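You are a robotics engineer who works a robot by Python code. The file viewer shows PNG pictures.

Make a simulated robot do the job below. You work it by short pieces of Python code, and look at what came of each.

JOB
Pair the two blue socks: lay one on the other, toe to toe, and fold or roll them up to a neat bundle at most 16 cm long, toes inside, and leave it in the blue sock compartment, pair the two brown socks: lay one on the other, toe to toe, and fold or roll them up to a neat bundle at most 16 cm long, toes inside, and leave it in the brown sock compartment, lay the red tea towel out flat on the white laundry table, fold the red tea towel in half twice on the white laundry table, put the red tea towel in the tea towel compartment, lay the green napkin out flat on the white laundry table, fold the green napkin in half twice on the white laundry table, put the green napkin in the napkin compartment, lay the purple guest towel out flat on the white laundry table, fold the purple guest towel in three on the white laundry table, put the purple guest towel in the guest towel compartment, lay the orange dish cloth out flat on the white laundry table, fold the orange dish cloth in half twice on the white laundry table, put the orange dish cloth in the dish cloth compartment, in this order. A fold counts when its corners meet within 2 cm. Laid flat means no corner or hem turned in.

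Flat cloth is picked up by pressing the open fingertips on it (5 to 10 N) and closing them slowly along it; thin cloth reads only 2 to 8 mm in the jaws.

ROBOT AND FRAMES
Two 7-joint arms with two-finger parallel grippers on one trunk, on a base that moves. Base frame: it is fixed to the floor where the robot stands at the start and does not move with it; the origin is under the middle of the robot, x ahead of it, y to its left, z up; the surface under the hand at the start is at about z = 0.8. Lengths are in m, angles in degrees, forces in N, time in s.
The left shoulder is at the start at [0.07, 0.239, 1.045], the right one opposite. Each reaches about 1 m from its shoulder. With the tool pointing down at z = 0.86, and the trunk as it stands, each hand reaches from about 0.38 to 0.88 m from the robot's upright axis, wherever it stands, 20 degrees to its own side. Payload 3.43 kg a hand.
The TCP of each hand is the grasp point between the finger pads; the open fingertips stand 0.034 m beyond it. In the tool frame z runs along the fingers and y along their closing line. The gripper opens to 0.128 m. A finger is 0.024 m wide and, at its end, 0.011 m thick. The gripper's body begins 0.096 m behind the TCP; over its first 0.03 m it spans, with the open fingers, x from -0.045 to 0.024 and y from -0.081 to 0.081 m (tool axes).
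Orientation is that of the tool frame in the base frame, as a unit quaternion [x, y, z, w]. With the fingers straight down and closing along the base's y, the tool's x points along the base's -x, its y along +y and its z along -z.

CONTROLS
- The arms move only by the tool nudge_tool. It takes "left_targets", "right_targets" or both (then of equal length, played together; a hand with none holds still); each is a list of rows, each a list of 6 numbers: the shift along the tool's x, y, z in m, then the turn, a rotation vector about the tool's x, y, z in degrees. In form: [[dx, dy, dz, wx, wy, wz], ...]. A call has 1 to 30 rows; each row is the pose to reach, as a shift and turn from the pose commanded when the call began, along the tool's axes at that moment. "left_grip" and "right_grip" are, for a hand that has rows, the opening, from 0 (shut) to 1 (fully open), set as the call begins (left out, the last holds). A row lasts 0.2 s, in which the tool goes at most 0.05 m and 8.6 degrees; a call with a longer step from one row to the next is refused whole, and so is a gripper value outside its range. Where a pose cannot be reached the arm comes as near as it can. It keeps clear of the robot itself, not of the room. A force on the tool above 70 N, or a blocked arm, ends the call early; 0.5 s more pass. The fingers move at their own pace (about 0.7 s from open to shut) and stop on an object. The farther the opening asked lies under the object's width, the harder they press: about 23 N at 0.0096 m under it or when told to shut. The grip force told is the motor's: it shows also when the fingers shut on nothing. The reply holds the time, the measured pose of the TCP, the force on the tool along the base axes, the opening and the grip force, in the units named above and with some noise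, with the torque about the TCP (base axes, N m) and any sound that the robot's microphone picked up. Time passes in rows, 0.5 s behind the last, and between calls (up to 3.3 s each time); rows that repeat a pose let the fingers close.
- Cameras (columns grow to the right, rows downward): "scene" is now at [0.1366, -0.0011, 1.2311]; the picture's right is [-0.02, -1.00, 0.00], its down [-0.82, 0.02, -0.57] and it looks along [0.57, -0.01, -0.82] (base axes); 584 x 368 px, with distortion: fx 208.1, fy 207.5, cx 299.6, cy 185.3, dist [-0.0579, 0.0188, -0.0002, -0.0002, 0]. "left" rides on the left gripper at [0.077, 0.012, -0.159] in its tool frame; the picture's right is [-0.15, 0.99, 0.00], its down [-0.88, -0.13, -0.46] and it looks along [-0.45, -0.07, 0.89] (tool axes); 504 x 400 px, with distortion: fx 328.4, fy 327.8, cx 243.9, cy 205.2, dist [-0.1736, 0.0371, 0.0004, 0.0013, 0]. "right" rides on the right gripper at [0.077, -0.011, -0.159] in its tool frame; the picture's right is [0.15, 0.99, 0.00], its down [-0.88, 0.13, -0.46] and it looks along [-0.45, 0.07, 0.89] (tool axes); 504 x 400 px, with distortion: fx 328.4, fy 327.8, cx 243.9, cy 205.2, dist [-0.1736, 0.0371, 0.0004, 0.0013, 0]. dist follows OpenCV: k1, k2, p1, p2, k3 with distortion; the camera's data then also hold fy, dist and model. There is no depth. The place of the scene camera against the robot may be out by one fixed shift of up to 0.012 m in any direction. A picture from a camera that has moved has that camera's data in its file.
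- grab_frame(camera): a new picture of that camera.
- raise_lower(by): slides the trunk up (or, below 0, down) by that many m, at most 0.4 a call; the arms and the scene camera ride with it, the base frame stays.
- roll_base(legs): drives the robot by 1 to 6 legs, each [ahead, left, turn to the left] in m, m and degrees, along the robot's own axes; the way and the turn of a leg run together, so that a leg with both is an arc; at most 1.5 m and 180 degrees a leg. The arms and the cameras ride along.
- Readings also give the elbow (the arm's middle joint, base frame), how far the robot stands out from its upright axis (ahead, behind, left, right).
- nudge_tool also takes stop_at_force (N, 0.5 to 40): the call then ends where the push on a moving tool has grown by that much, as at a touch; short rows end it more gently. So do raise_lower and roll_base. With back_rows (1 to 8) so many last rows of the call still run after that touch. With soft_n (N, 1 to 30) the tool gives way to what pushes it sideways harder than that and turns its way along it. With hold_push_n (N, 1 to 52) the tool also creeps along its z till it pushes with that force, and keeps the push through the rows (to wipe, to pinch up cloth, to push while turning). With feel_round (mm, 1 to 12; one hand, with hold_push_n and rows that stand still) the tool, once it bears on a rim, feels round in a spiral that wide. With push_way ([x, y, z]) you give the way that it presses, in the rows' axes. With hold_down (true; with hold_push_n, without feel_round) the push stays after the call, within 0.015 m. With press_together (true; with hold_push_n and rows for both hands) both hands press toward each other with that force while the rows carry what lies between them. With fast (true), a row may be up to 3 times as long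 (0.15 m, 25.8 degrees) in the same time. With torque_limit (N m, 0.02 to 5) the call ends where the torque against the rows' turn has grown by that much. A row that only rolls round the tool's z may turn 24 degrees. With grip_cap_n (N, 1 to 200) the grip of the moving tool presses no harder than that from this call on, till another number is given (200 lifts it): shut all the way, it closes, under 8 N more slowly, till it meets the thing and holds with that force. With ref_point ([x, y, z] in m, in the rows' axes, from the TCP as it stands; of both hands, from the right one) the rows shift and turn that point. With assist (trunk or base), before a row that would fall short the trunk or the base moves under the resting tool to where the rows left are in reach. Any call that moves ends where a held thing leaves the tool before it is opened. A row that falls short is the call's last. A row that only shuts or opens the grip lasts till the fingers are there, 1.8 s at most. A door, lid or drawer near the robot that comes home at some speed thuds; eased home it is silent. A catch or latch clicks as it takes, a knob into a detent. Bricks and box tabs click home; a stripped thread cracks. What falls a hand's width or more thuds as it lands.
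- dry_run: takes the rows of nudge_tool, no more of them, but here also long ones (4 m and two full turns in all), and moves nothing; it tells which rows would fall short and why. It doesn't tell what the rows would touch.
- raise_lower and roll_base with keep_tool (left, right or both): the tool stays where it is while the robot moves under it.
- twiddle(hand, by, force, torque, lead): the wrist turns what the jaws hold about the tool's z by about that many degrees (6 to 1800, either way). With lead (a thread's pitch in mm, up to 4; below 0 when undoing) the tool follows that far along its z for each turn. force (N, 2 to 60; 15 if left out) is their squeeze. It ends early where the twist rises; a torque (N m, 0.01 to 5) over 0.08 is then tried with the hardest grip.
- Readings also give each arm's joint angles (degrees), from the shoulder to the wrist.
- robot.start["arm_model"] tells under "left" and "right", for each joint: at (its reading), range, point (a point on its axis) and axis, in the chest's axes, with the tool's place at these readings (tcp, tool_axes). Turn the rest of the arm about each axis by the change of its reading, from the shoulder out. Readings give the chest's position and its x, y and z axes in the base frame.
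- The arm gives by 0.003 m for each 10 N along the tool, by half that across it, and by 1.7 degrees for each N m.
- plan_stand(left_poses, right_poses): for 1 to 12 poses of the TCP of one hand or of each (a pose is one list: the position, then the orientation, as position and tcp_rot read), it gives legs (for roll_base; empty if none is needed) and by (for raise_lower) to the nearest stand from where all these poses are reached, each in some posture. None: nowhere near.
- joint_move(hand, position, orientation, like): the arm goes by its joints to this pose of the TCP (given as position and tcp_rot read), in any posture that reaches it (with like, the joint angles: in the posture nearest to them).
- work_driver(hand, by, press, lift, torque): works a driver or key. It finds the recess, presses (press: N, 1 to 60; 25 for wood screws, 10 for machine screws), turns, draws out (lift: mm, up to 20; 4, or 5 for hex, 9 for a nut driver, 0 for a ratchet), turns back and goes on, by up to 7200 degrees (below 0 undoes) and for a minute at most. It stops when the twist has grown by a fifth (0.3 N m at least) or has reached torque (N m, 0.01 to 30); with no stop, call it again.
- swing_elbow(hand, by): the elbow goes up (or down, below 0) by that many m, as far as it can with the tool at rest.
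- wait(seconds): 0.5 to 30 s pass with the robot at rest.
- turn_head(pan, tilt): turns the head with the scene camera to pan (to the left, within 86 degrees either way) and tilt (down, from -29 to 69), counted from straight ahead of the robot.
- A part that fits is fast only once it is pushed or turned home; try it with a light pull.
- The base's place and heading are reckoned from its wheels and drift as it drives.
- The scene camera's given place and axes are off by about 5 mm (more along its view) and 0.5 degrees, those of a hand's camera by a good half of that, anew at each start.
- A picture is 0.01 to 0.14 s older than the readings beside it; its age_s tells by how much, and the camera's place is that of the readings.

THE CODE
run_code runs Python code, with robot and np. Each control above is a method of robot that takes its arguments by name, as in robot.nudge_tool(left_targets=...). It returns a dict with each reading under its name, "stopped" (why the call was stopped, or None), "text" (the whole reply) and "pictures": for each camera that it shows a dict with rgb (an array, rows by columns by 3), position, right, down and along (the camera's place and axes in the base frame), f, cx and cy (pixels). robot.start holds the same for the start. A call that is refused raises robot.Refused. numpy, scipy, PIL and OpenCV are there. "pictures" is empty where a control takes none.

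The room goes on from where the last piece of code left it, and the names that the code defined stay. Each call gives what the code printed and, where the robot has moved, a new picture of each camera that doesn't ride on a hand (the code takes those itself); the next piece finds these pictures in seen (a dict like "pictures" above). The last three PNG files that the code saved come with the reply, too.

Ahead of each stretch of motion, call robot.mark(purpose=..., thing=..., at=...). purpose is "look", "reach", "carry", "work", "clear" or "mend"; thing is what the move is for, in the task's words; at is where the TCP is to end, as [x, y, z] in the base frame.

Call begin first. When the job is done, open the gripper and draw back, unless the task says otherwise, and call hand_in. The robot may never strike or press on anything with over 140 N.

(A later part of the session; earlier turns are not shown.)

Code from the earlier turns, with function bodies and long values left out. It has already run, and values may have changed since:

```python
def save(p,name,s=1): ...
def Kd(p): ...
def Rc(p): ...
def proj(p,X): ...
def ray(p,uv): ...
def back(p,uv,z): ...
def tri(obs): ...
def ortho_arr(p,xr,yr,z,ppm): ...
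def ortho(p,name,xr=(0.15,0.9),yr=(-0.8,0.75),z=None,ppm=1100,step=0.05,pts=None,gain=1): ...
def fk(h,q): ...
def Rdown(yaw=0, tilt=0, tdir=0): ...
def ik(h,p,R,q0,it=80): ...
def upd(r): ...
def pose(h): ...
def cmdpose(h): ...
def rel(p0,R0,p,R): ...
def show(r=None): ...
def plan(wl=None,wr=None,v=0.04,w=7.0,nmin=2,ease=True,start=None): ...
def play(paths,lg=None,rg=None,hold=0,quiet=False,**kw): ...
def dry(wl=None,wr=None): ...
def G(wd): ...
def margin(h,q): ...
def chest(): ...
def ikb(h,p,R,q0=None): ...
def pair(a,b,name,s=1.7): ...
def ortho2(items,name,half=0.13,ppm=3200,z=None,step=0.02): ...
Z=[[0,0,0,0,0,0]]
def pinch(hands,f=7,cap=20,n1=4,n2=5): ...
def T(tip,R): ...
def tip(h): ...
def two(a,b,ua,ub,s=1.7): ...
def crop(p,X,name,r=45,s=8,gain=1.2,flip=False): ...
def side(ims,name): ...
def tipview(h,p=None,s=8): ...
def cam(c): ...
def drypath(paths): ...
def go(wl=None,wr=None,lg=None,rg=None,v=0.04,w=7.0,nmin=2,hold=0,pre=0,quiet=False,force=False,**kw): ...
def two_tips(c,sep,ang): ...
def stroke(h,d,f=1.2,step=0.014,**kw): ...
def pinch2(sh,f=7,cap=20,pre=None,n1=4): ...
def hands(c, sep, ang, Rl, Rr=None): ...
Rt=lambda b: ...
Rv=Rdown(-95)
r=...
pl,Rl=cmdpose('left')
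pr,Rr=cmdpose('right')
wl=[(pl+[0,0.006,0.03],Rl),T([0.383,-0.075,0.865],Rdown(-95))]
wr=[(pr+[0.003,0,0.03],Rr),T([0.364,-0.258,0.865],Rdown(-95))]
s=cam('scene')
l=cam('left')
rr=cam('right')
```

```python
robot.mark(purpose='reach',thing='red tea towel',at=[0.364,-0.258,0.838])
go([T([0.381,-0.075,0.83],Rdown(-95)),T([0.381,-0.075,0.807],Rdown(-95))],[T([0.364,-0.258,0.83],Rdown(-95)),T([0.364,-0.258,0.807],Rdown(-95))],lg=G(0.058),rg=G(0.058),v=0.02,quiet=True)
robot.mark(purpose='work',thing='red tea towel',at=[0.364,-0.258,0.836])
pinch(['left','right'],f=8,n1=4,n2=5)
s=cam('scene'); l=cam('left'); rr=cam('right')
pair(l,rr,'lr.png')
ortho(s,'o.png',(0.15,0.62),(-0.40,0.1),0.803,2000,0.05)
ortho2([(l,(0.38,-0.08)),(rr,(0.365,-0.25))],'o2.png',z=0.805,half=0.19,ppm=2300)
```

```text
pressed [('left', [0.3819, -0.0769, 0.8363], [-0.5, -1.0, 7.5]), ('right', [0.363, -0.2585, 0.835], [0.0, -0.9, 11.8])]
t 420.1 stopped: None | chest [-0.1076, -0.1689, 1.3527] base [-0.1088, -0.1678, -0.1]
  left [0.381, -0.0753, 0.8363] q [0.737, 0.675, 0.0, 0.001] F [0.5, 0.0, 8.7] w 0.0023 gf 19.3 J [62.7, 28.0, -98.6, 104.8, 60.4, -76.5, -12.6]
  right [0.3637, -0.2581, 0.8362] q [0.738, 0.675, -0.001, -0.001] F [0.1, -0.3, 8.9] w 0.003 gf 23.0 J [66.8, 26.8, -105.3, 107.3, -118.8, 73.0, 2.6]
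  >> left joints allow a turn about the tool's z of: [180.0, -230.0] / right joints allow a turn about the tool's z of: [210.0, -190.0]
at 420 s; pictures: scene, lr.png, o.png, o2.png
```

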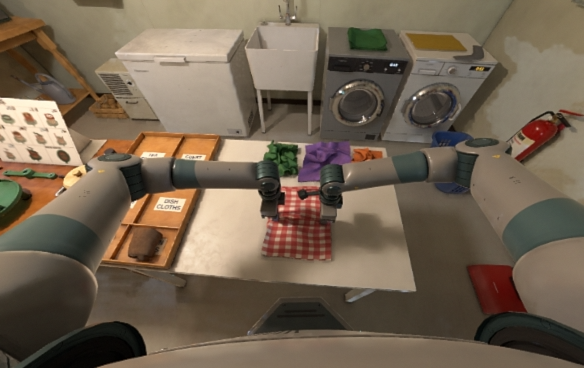

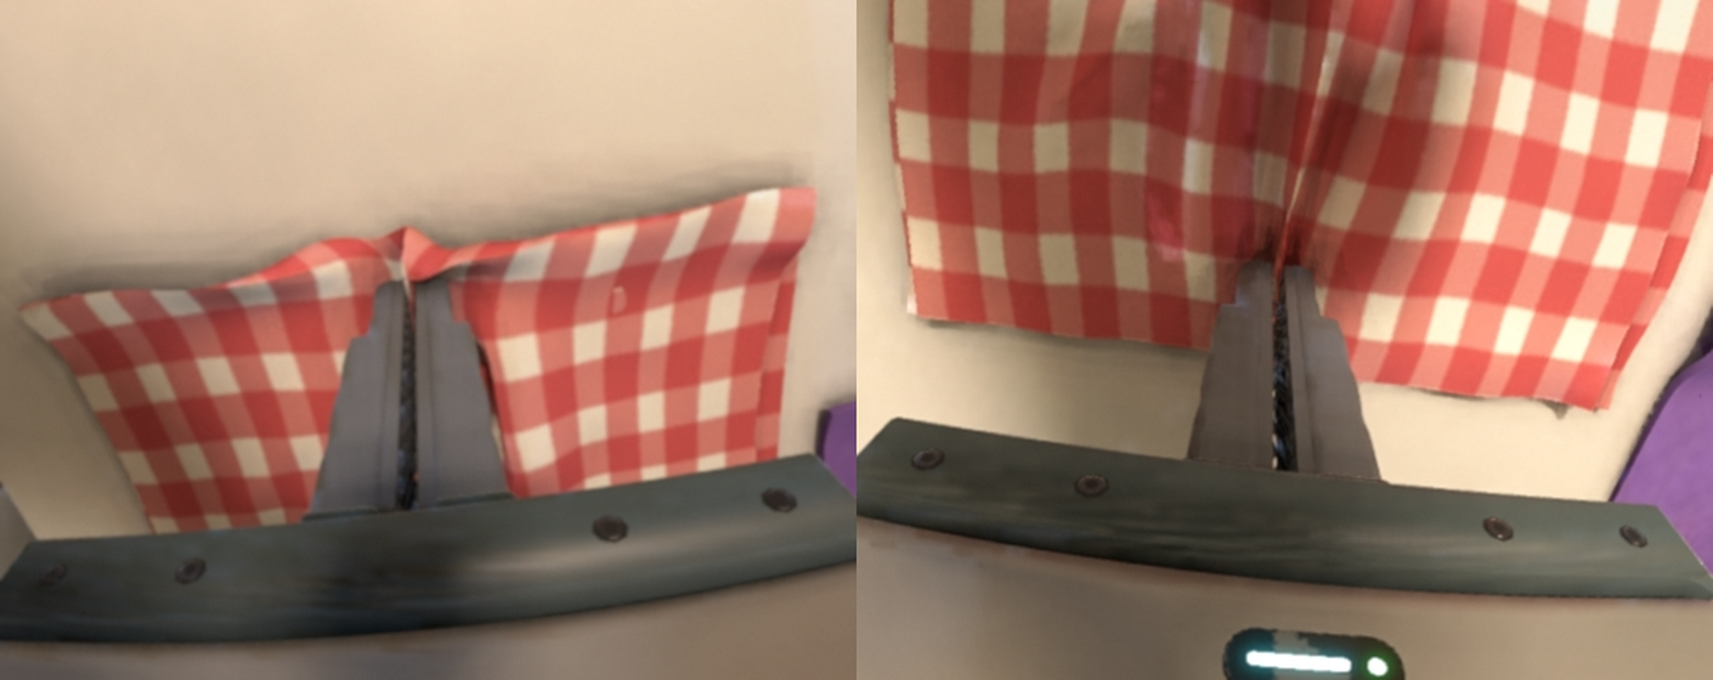

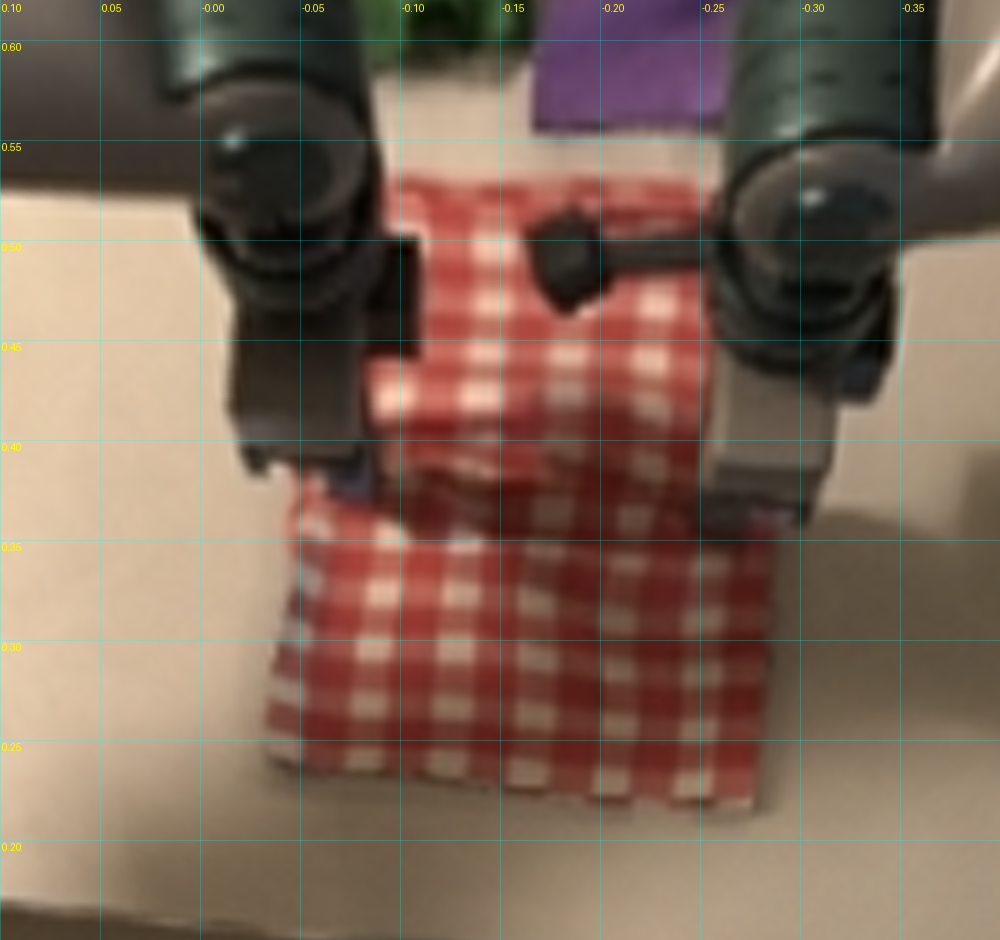

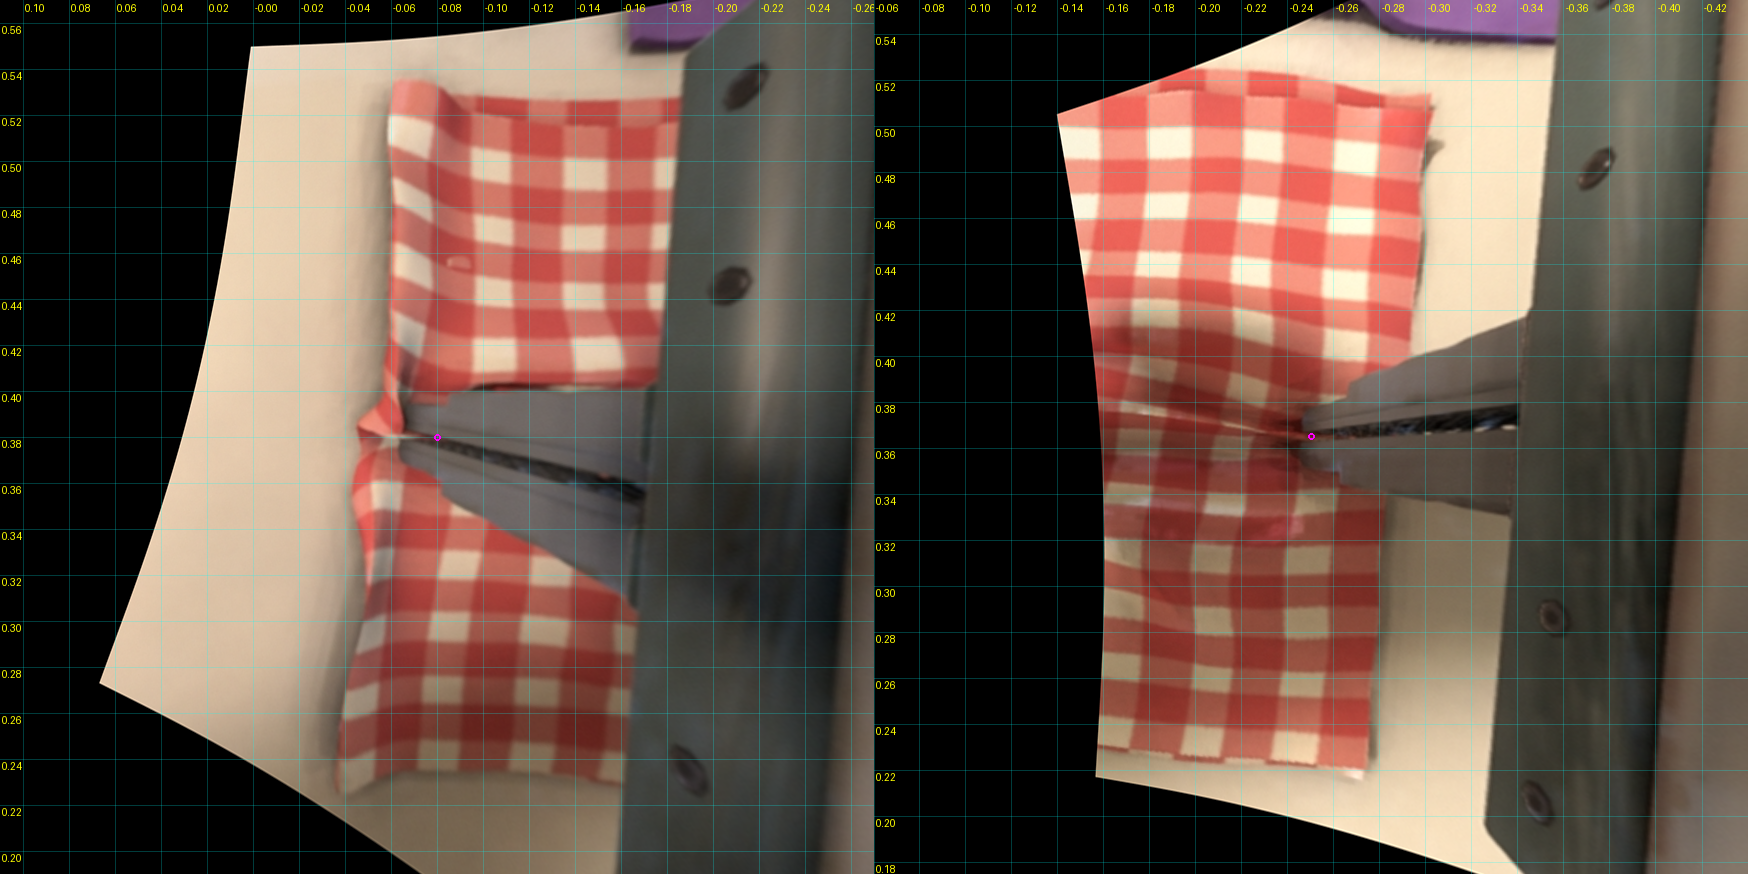

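```python
robot.mark(purpose='work',thing='red tea towel',at=[0.375,-0.258,0.92])
def sbs(c,sep,ang,Rl,Rr=None):
    a,b=two_tips(c,sep,ang); return T(a,Rl),T(b,Rl if Rr is None else Rr)
a,b=sbs([0.374,-0.1667,0.87],0.184,-5.3,Rdown(-95))
go([a],[b],v=0.02)
s=cam('scene'); l=cam('left'); rr=cam('right')
pair(l,rr,'lr.png'); crop(s,[0.35,-0.17,0.83],'c.png',60,7)
```

```text
t 421.7 stopped: None | chest [-0.1059, -0.1696, 1.3504] base [-0.1088, -0.1678, -0.1]
  left [0.3824, -0.0742, 0.904] q [0.737, 0.676, 0.0, 0.0] F [-0.6, -1.1, 0.0] w 0.0022 gf 19.5 J [67.6, 29.6, -95.5, 111.4, 65.5, -82.2, -10.3]
  right [0.3645, -0.2584, 0.9038] q [0.738, 0.675, 0.003, 0.001] F [-0.2, 0.3, -0.1] w 0.0026 gf 23.0 J [71.9, 28.5, -102.2, 114.4, -114.2, 78.2, 5.2]
  >> left joints allow a turn about the tool's z of: [170.0, -200.0] / right joints allow a turn about the tool's z of: [190.0, -190.0]
at 422 s; pictures: scene, lr.png, c.png
```

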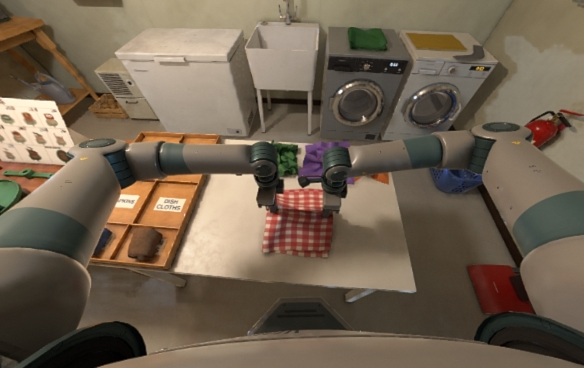

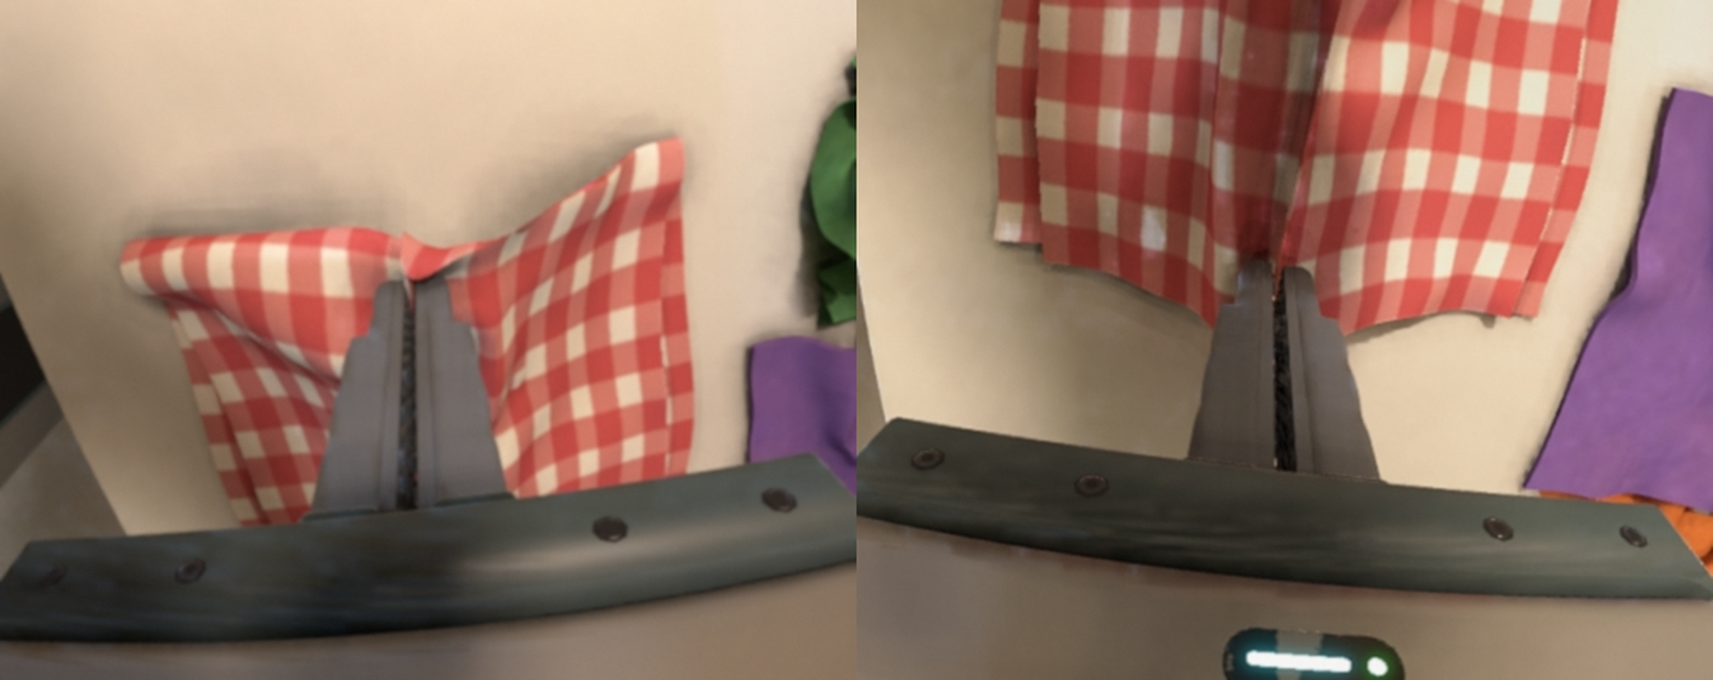

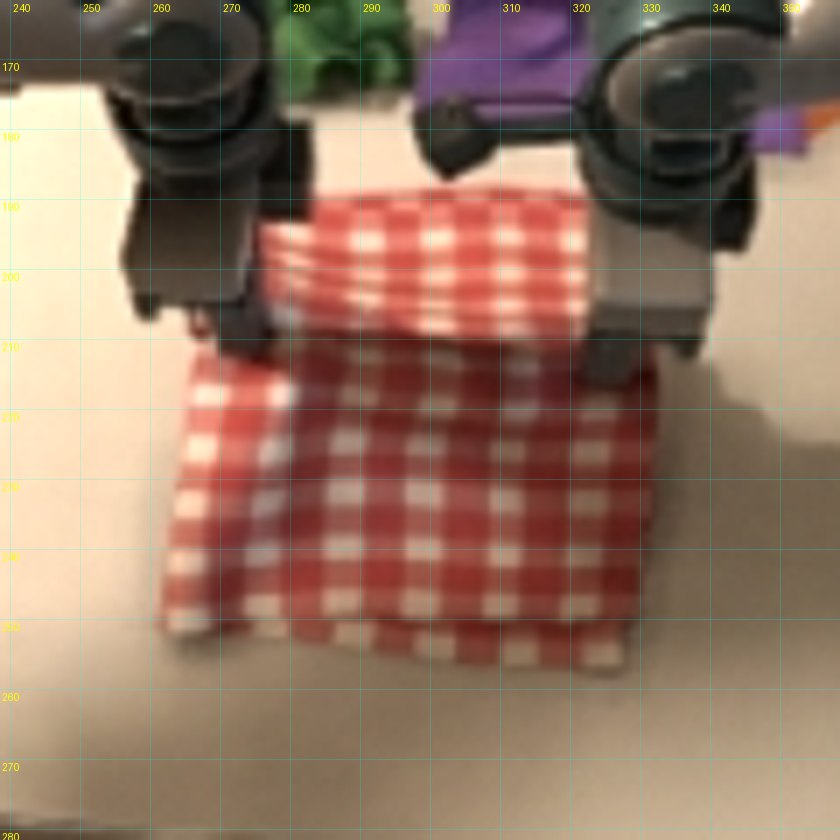

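```python
robot.mark(purpose='mend',thing='red tea towel',at=[0.364,-0.258,0.838])
go([T([0.381,-0.075,0.825],Rdown(-95))],[T([0.364,-0.258,0.825],Rdown(-95))],v=0.02,quiet=True)
l0=cam('left'); r0=cam('right')
go([T([0.381,-0.075,0.808],Rdown(-95))],[T([0.364,-0.258,0.808],Rdown(-95))],lg=G(0.07),rg=G(0.07),v=0.01,pre=1,quiet=True)
s=cam('scene'); l=cam('left'); rr=cam('right')
pair(l0,r0,'lr0.png');pair(l,rr,'lr.png')
ortho2([(l,(0.38,-0.08)),(rr,(0.365,-0.25))],'o2.png',z=0.805,half=0.19,ppm=2300)
```

```text
at 426 s; pictures: scene, lr0.png, lr.png, o2.png
```

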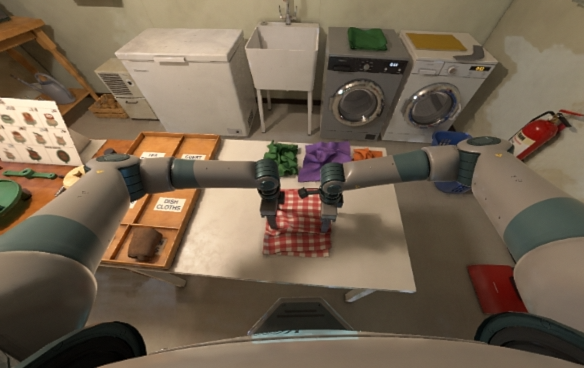

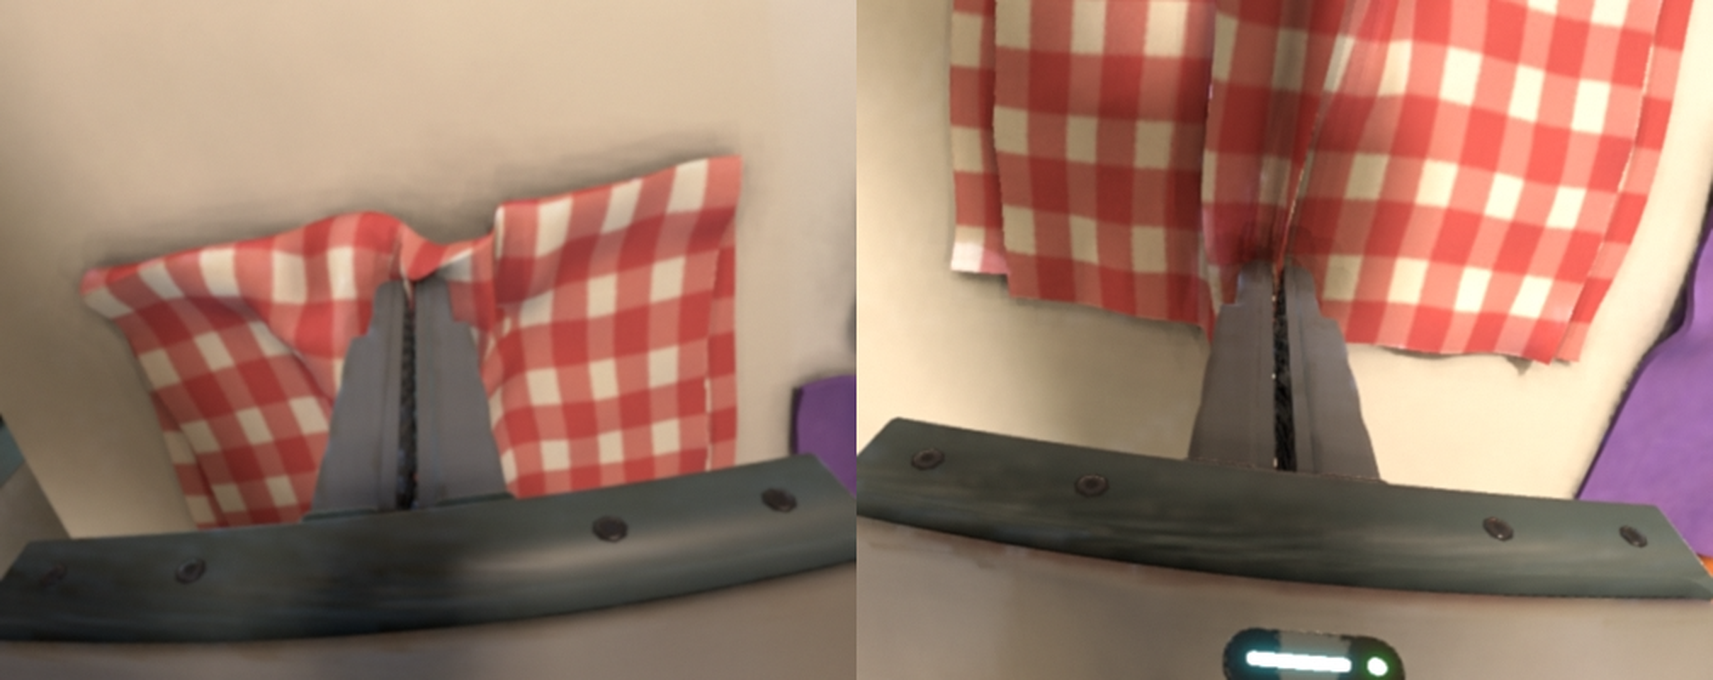

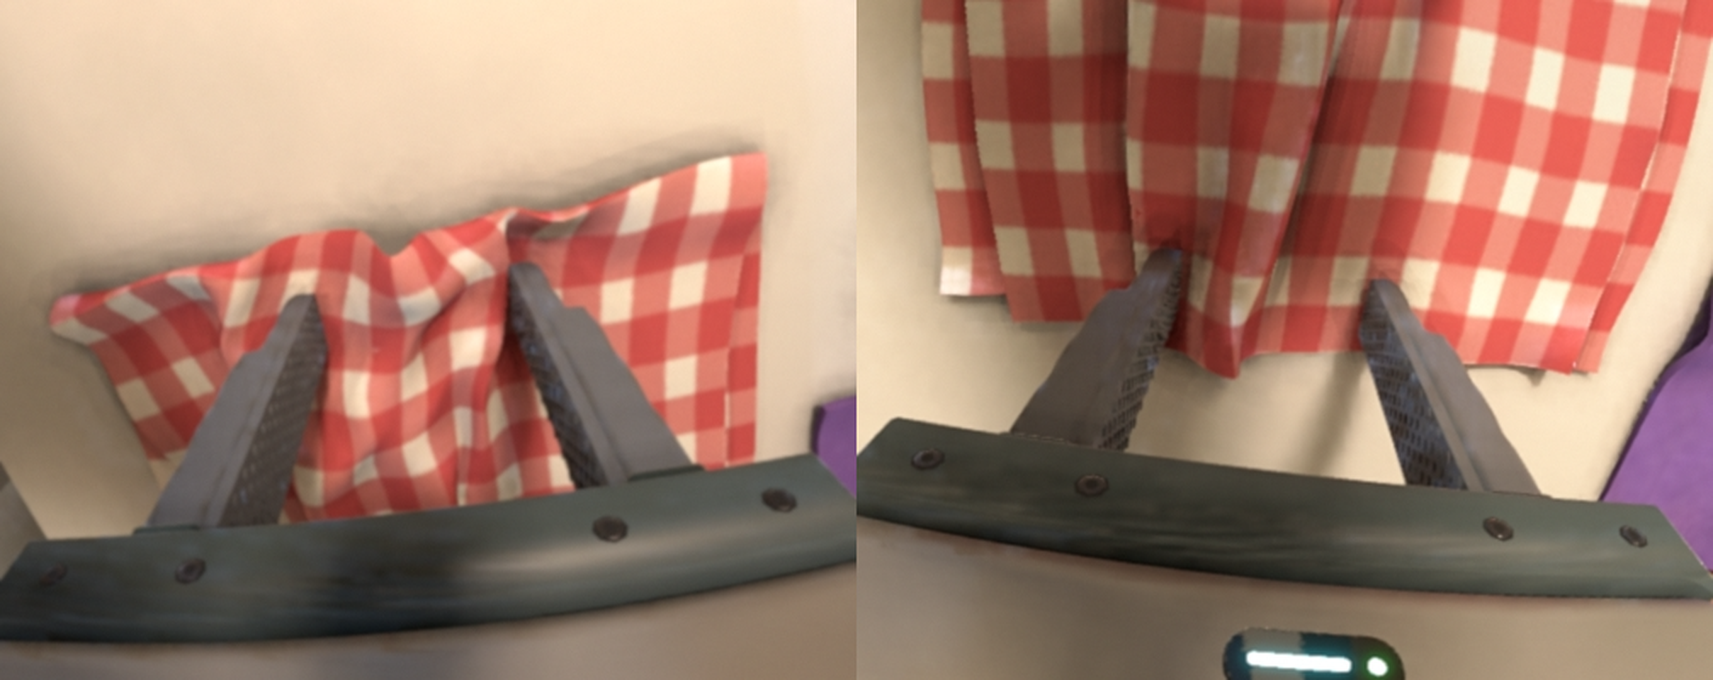

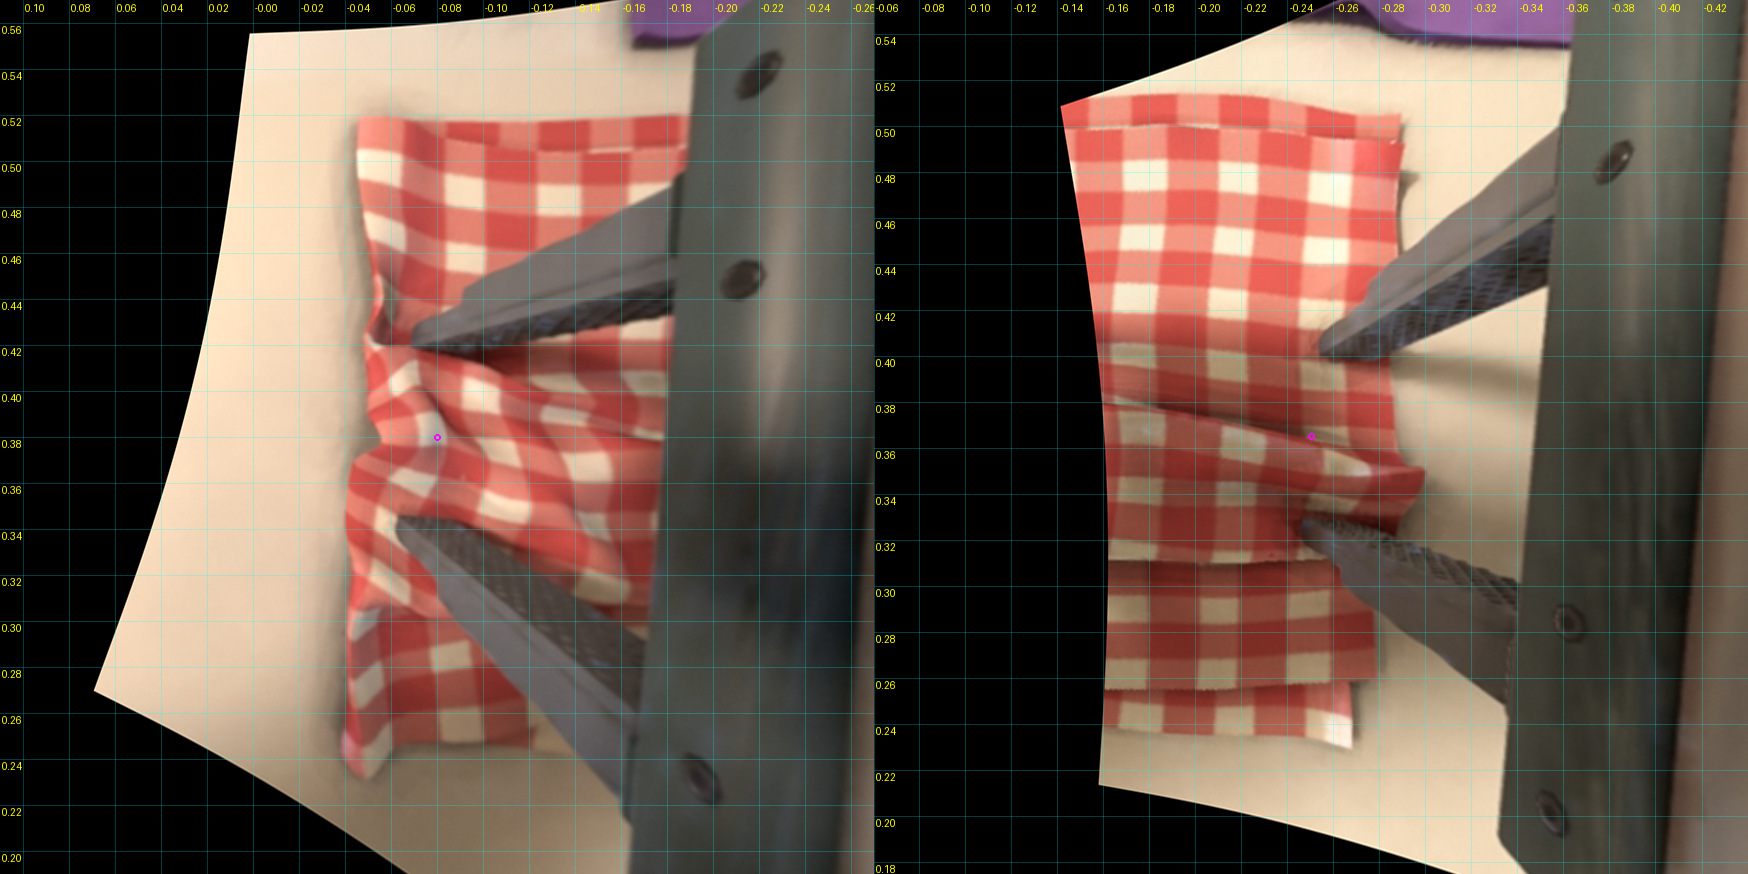

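```python
robot.mark(purpose='mend',thing='red tea towel',at=[0.272,-0.16,0.838])
wl=[T([0.385,-0.073,0.86],Rdown(-92)),T([0.455,-0.10,0.875],Rdown(-50)),T([0.484,-0.16,0.85],Rdown(-8)),T([0.486,-0.17,0.812],Rdown(-3))]
wr=[T([0.36,-0.26,0.86],Rdown(-92)),T([0.295,-0.235,0.875],Rdown(-50)),T([0.273,-0.175,0.85],Rdown(-6)),T([0.27,-0.165,0.812],Rdown(0))]
go(wl,wr,lg=G(0.09),rg=G(0.09),v=0.035,w=7.5,quiet=True) if False else None
pa=plan(wl,wr,0.035,7.5); print(drypath(pa),len(pa['left']))
k=3
play({h:x[:k] for h,x in pa.items()},quiet=True) if False else None
go(wl,wr,lg=1.0,rg=1.0,v=0.035,w=7.5) if False else None
```

```text
True 16
at 426 s; pictures: scene
```

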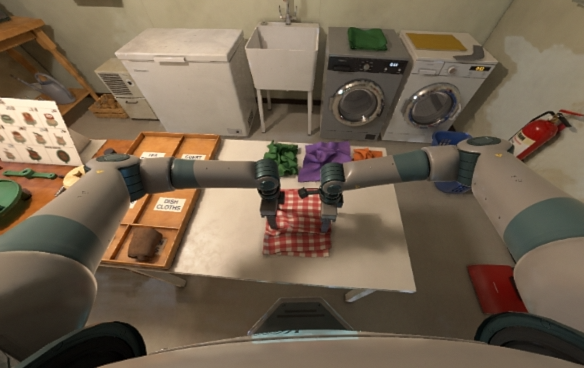

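```python
go(wl[:3],wr[:3],v=0.035,w=7.5)
s=cam('scene'); l=cam('left'); rr=cam('right')
pair(l,rr,'lr.png')
ortho(s,'o.png',(0.15,0.62),(-0.40,0.1),0.803,2000,0.05)
ortho2([(l,(0.42,-0.165)),(rr,(0.3,-0.165))],'o2.png',z=0.805,half=0.15,ppm=2800)
```

```text
t 428.8 stopped: None | chest [-0.1056, -0.1696, 1.3501] base [-0.1088, -0.1678, -0.1]
  left [0.4863, -0.1599, 0.884] q [0.07, 0.998, 0.0, -0.002] F [-0.4, 0.4, -0.8] w 0.0698 gf 0.0 J [61.7, 14.1, -82.4, 84.0, 62.8, -87.3, 60.9]
  right [0.273, -0.1746, 0.8838] q [0.051, 0.999, -0.002, 0.001] F [0.1, 0.6, -0.5] w 0.0697 gf 0.1 J [77.4, 12.2, -117.2, 119.1, -116.7, 71.6, -60.0]
  >> left joints allow a turn about the tool's z of: [240.0, -150.0] / right joints allow a turn about the tool's z of: [260.0, -130.0]
at 429 s; pictures: scene, lr.png, o.png, o2.png
```

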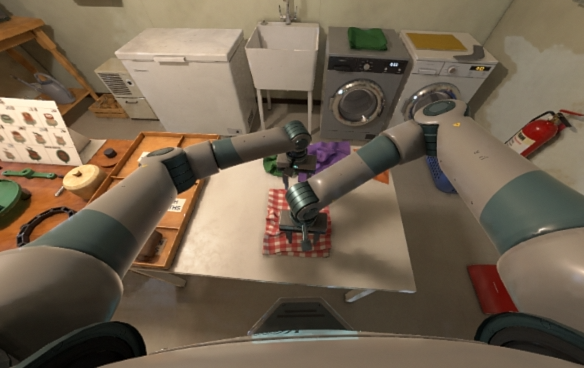

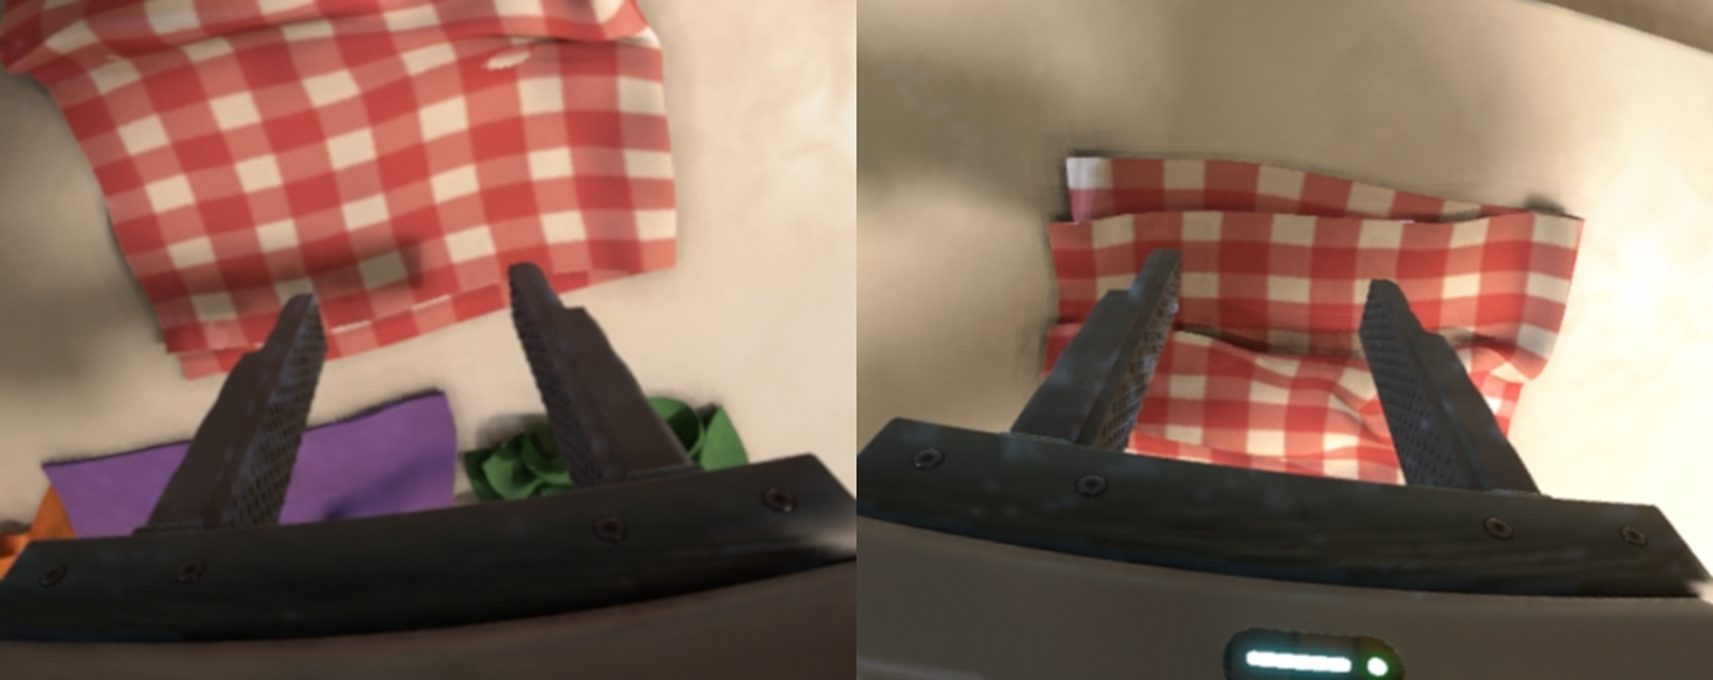

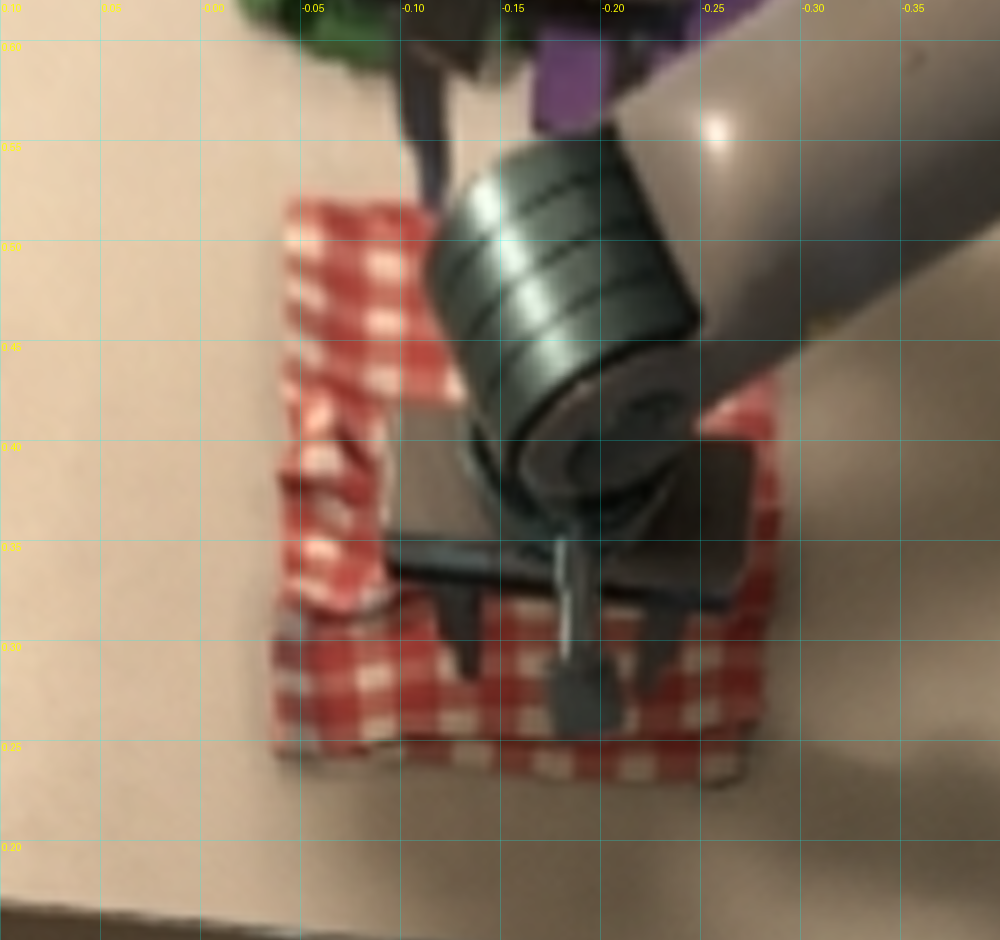

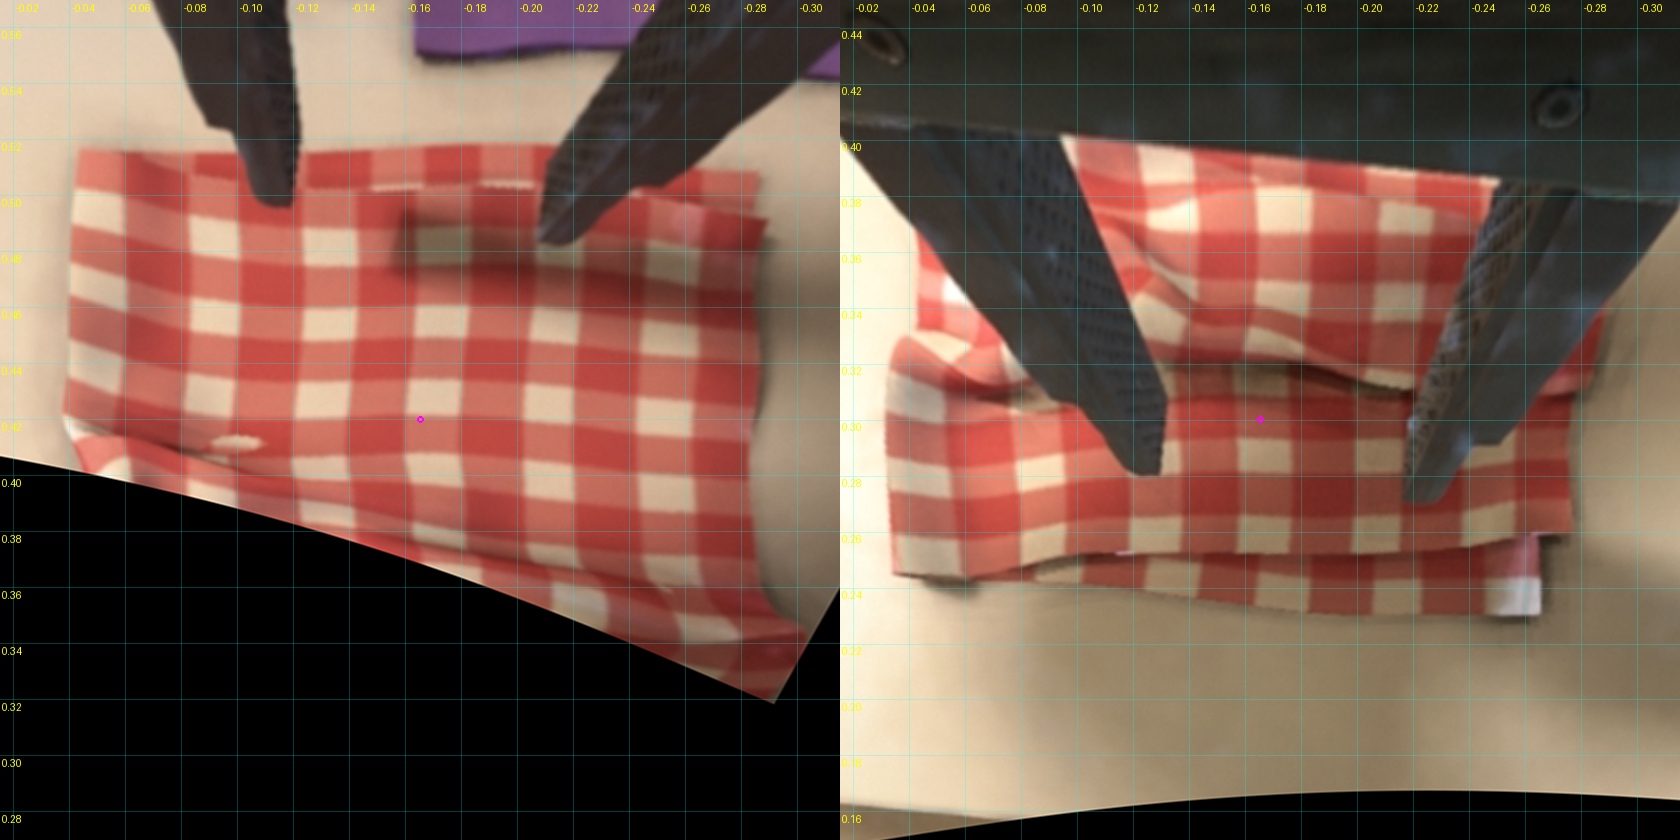

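```python
go([T([0.486,-0.17,0.807],Rdown(-2))],[T([0.272,-0.168,0.807],Rdown(0))],lg=1.0,rg=1.0,v=0.02,quiet=True)
robot.mark(purpose='mend',thing='red tea towel',at=[0.222,-0.168,0.836])
r=upd(robot.nudge_tool(left_targets=Z*3,right_targets=Z*3,hold_push_n=4)); show(r)
def stroke2(dl,dr,f=4,step=0.012,**kw):
    n=int(np.ceil(max(np.linalg.norm(dl[:2]),np.linalg.norm(dr[:2]))/step)); u=np.linspace(0,1,n+1)[1:]; a={}
    for h,d in(('left',dl),('right',dr)):
        p0,R0=cmdpose(h); yaw=d[2] if len(d)>2 else 0; d=np.array([d[0],d[1],0.])
        a[h+'_targets']=[list(R0.T@(d*k))+list(R0.T@np.array([0,0,yaw*k])) for k in u]
    r=upd(robot.nudge_tool(hold_push_n=f,**a,**kw)); show(r); return r
stroke2((0.018,-0.001),(-0.05,0.003))
s=cam('scene'); l=cam('left'); rr=cam('right')
ortho(s,'o.png',(0.15,0.62),(-0.40,0.1),0.803,2000,0.05)
ortho2([(l,(0.46,-0.165)),(rr,(0.26,-0.165))],'o2.png',z=0.804,half=0.15,ppm=2800)
```

```text
t 431.1 stopped: None | chest [-0.1062, -0.1696, 1.3501] base [-0.1088, -0.1678, -0.1]
  left [0.4856, -0.1707, 0.8368] q [0.019, 1.0, 0.0, -0.002] F [0.5, 0.3, 3.0] w 0.1279 gf 0.0 J [58.6, 11.7, -83.9, 78.1, 59.9, -83.1, 64.7]
  right [0.27, -0.1689, 0.8374] q [0.001, 1.0, 0.0, -0.001] F [1.0, 0.2, 0.5] w 0.128 gf 0.1 J [73.7, 10.7, -120.2, 113.7, -120.0, 68.1, -66.8]
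  >> left joints allow a turn about the tool's z of: [240.0, -140.0] / right joints allow a turn about the tool's z of: [280.0, -120.0]
t 432.6 stopped: None | chest [-0.1077, -0.1702, 1.3512] base [-0.1088, -0.1678, -0.1]
  left [0.5027, -0.1709, 0.8373] q [0.018, 1.0, 0.0, -0.004] F [-2.5, -0.5, 3.7] w 0.1279 gf 0.1 J [59.2, 10.4, -83.3, 73.9, 60.7, -82.5, 61.7]
  right [0.2212, -0.1663, 0.8364] q [0.001, 1.0, 0.0, 0.0] F [3.3, -0.1, 4.6] w 0.128 gf 0.0 J [70.9, 9.0, -121.1, 119.1, -124.8, 72.2, -59.0]
  >> left joints allow a turn about the tool's z of: [240.0, -140.0] / right joints allow a turn about the tool's z of: [280.0, -130.0]
at 433 s; pictures: scene, o.png, o2.png
```

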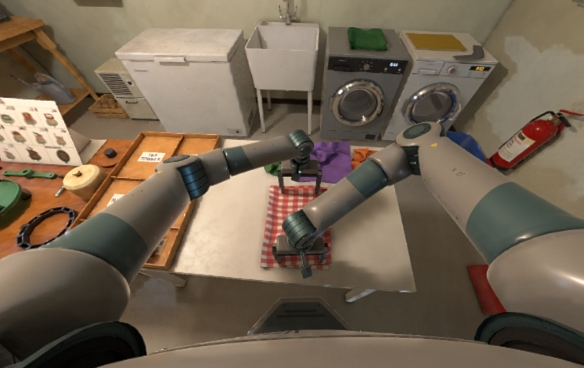

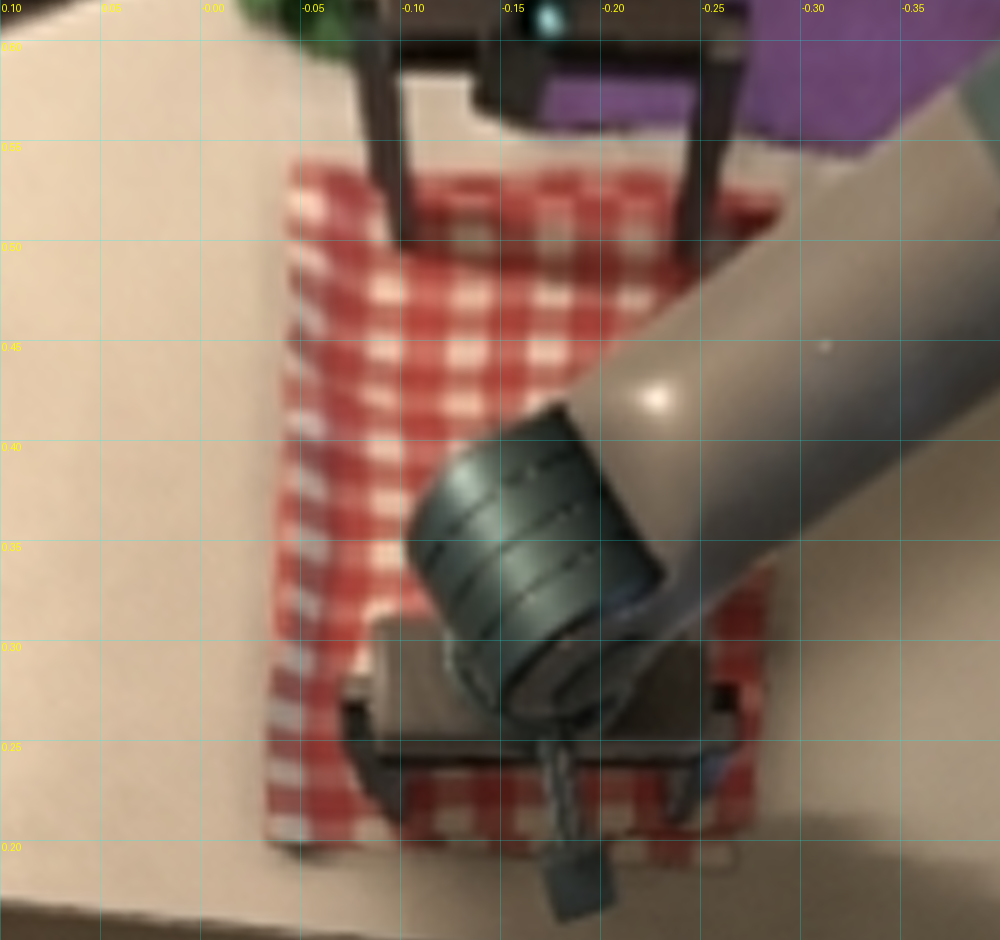

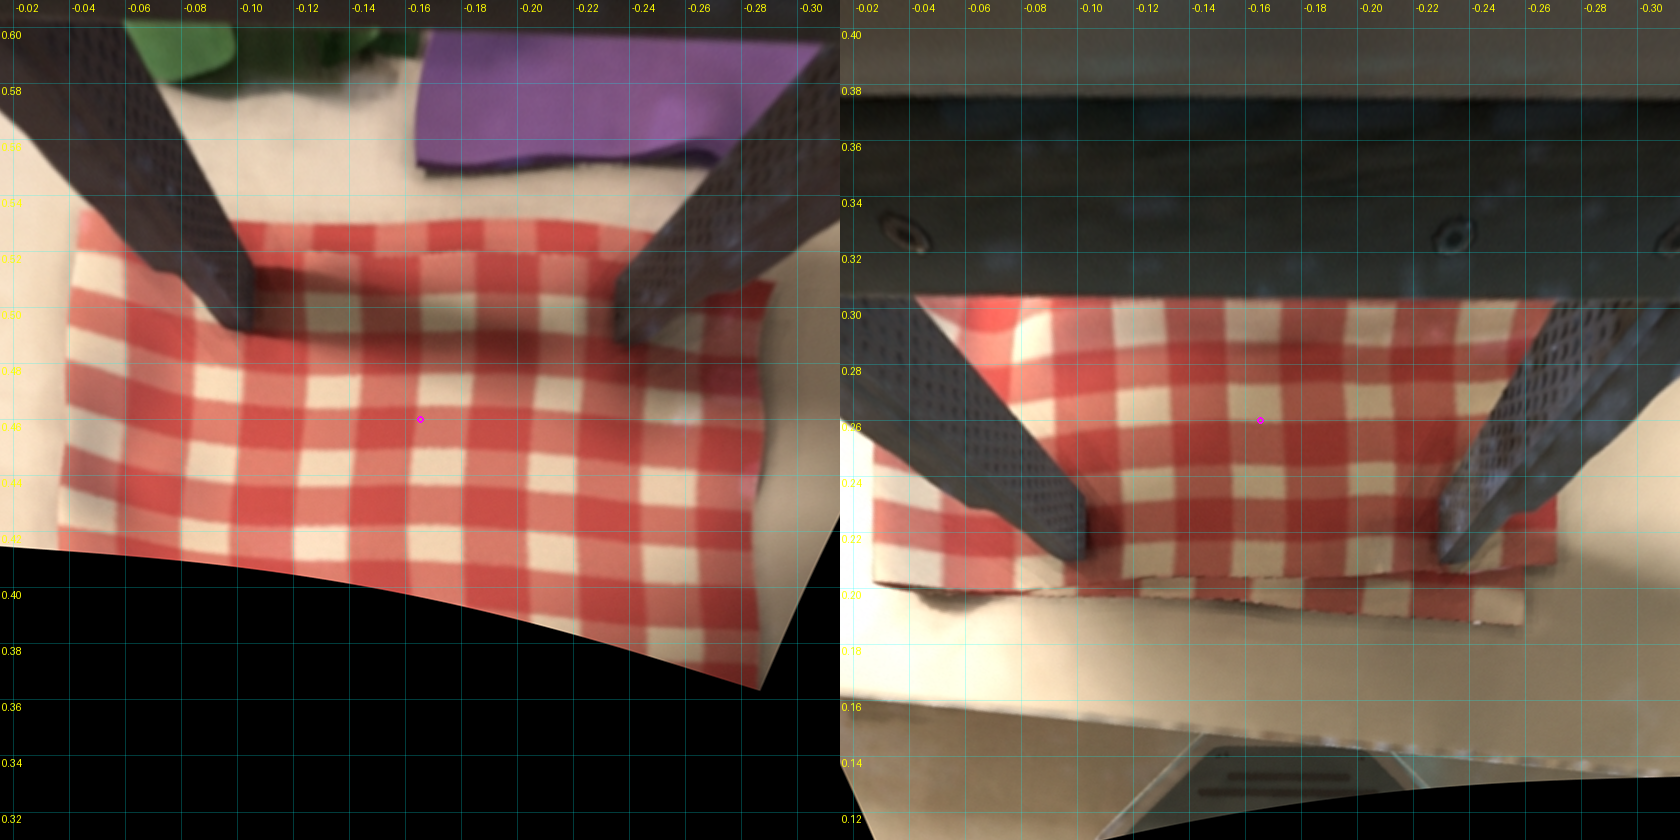

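```python
n=3;u=np.linspace(0,1,n+1)[1:]
def rowsb(h,d,yaw,ks):
    p0,R0=cmdpose(h); return [list(R0.T@(np.array([d[0],d[1],0.])*k))+list(R0.T@np.array([0,0,yaw*k])) for k in ks]
r=upd(robot.nudge_tool(left_targets=rowsb('left',(0.009,0),2,[0,0,0,0.5,1]),right_targets=rowsb('right',(-0.012,0.003),-6,[.33,.67,1,1,1]),hold_push_n=3.5)); show(r)
l=cam('left'); rr=cam('right')
ortho2([(l,(0.46,-0.165)),(rr,(0.26,-0.165))],'o2.png',z=0.804,half=0.15,ppm=2800)
```

```text
t 434.2 stopped: None | chest [-0.1077, -0.1704, 1.3512] base [-0.1088, -0.1678, -0.1]
  left [0.5111, -0.1716, 0.8379] q [0.002, 1.0, -0.001, -0.003] F [-2.4, 0.0, 4.0] w 0.1279 gf 0.0 J [59.3, 9.7, -82.7, 71.8, 60.8, -82.3, 62.2]
  right [0.2097, -0.1631, 0.837] q [0.052, 0.999, 0.0, -0.001] F [2.6, -0.7, 4.2] w 0.1279 gf 0.1 J [69.1, 8.9, -120.0, 120.1, -125.8, 74.4, -52.4]
  >> left joints allow a turn about the tool's z of: [240.0, -140.0] / right joints allow a turn about the tool's z of: [270.0, -140.0]
at 434 s; pictures: scene, o2.png
```

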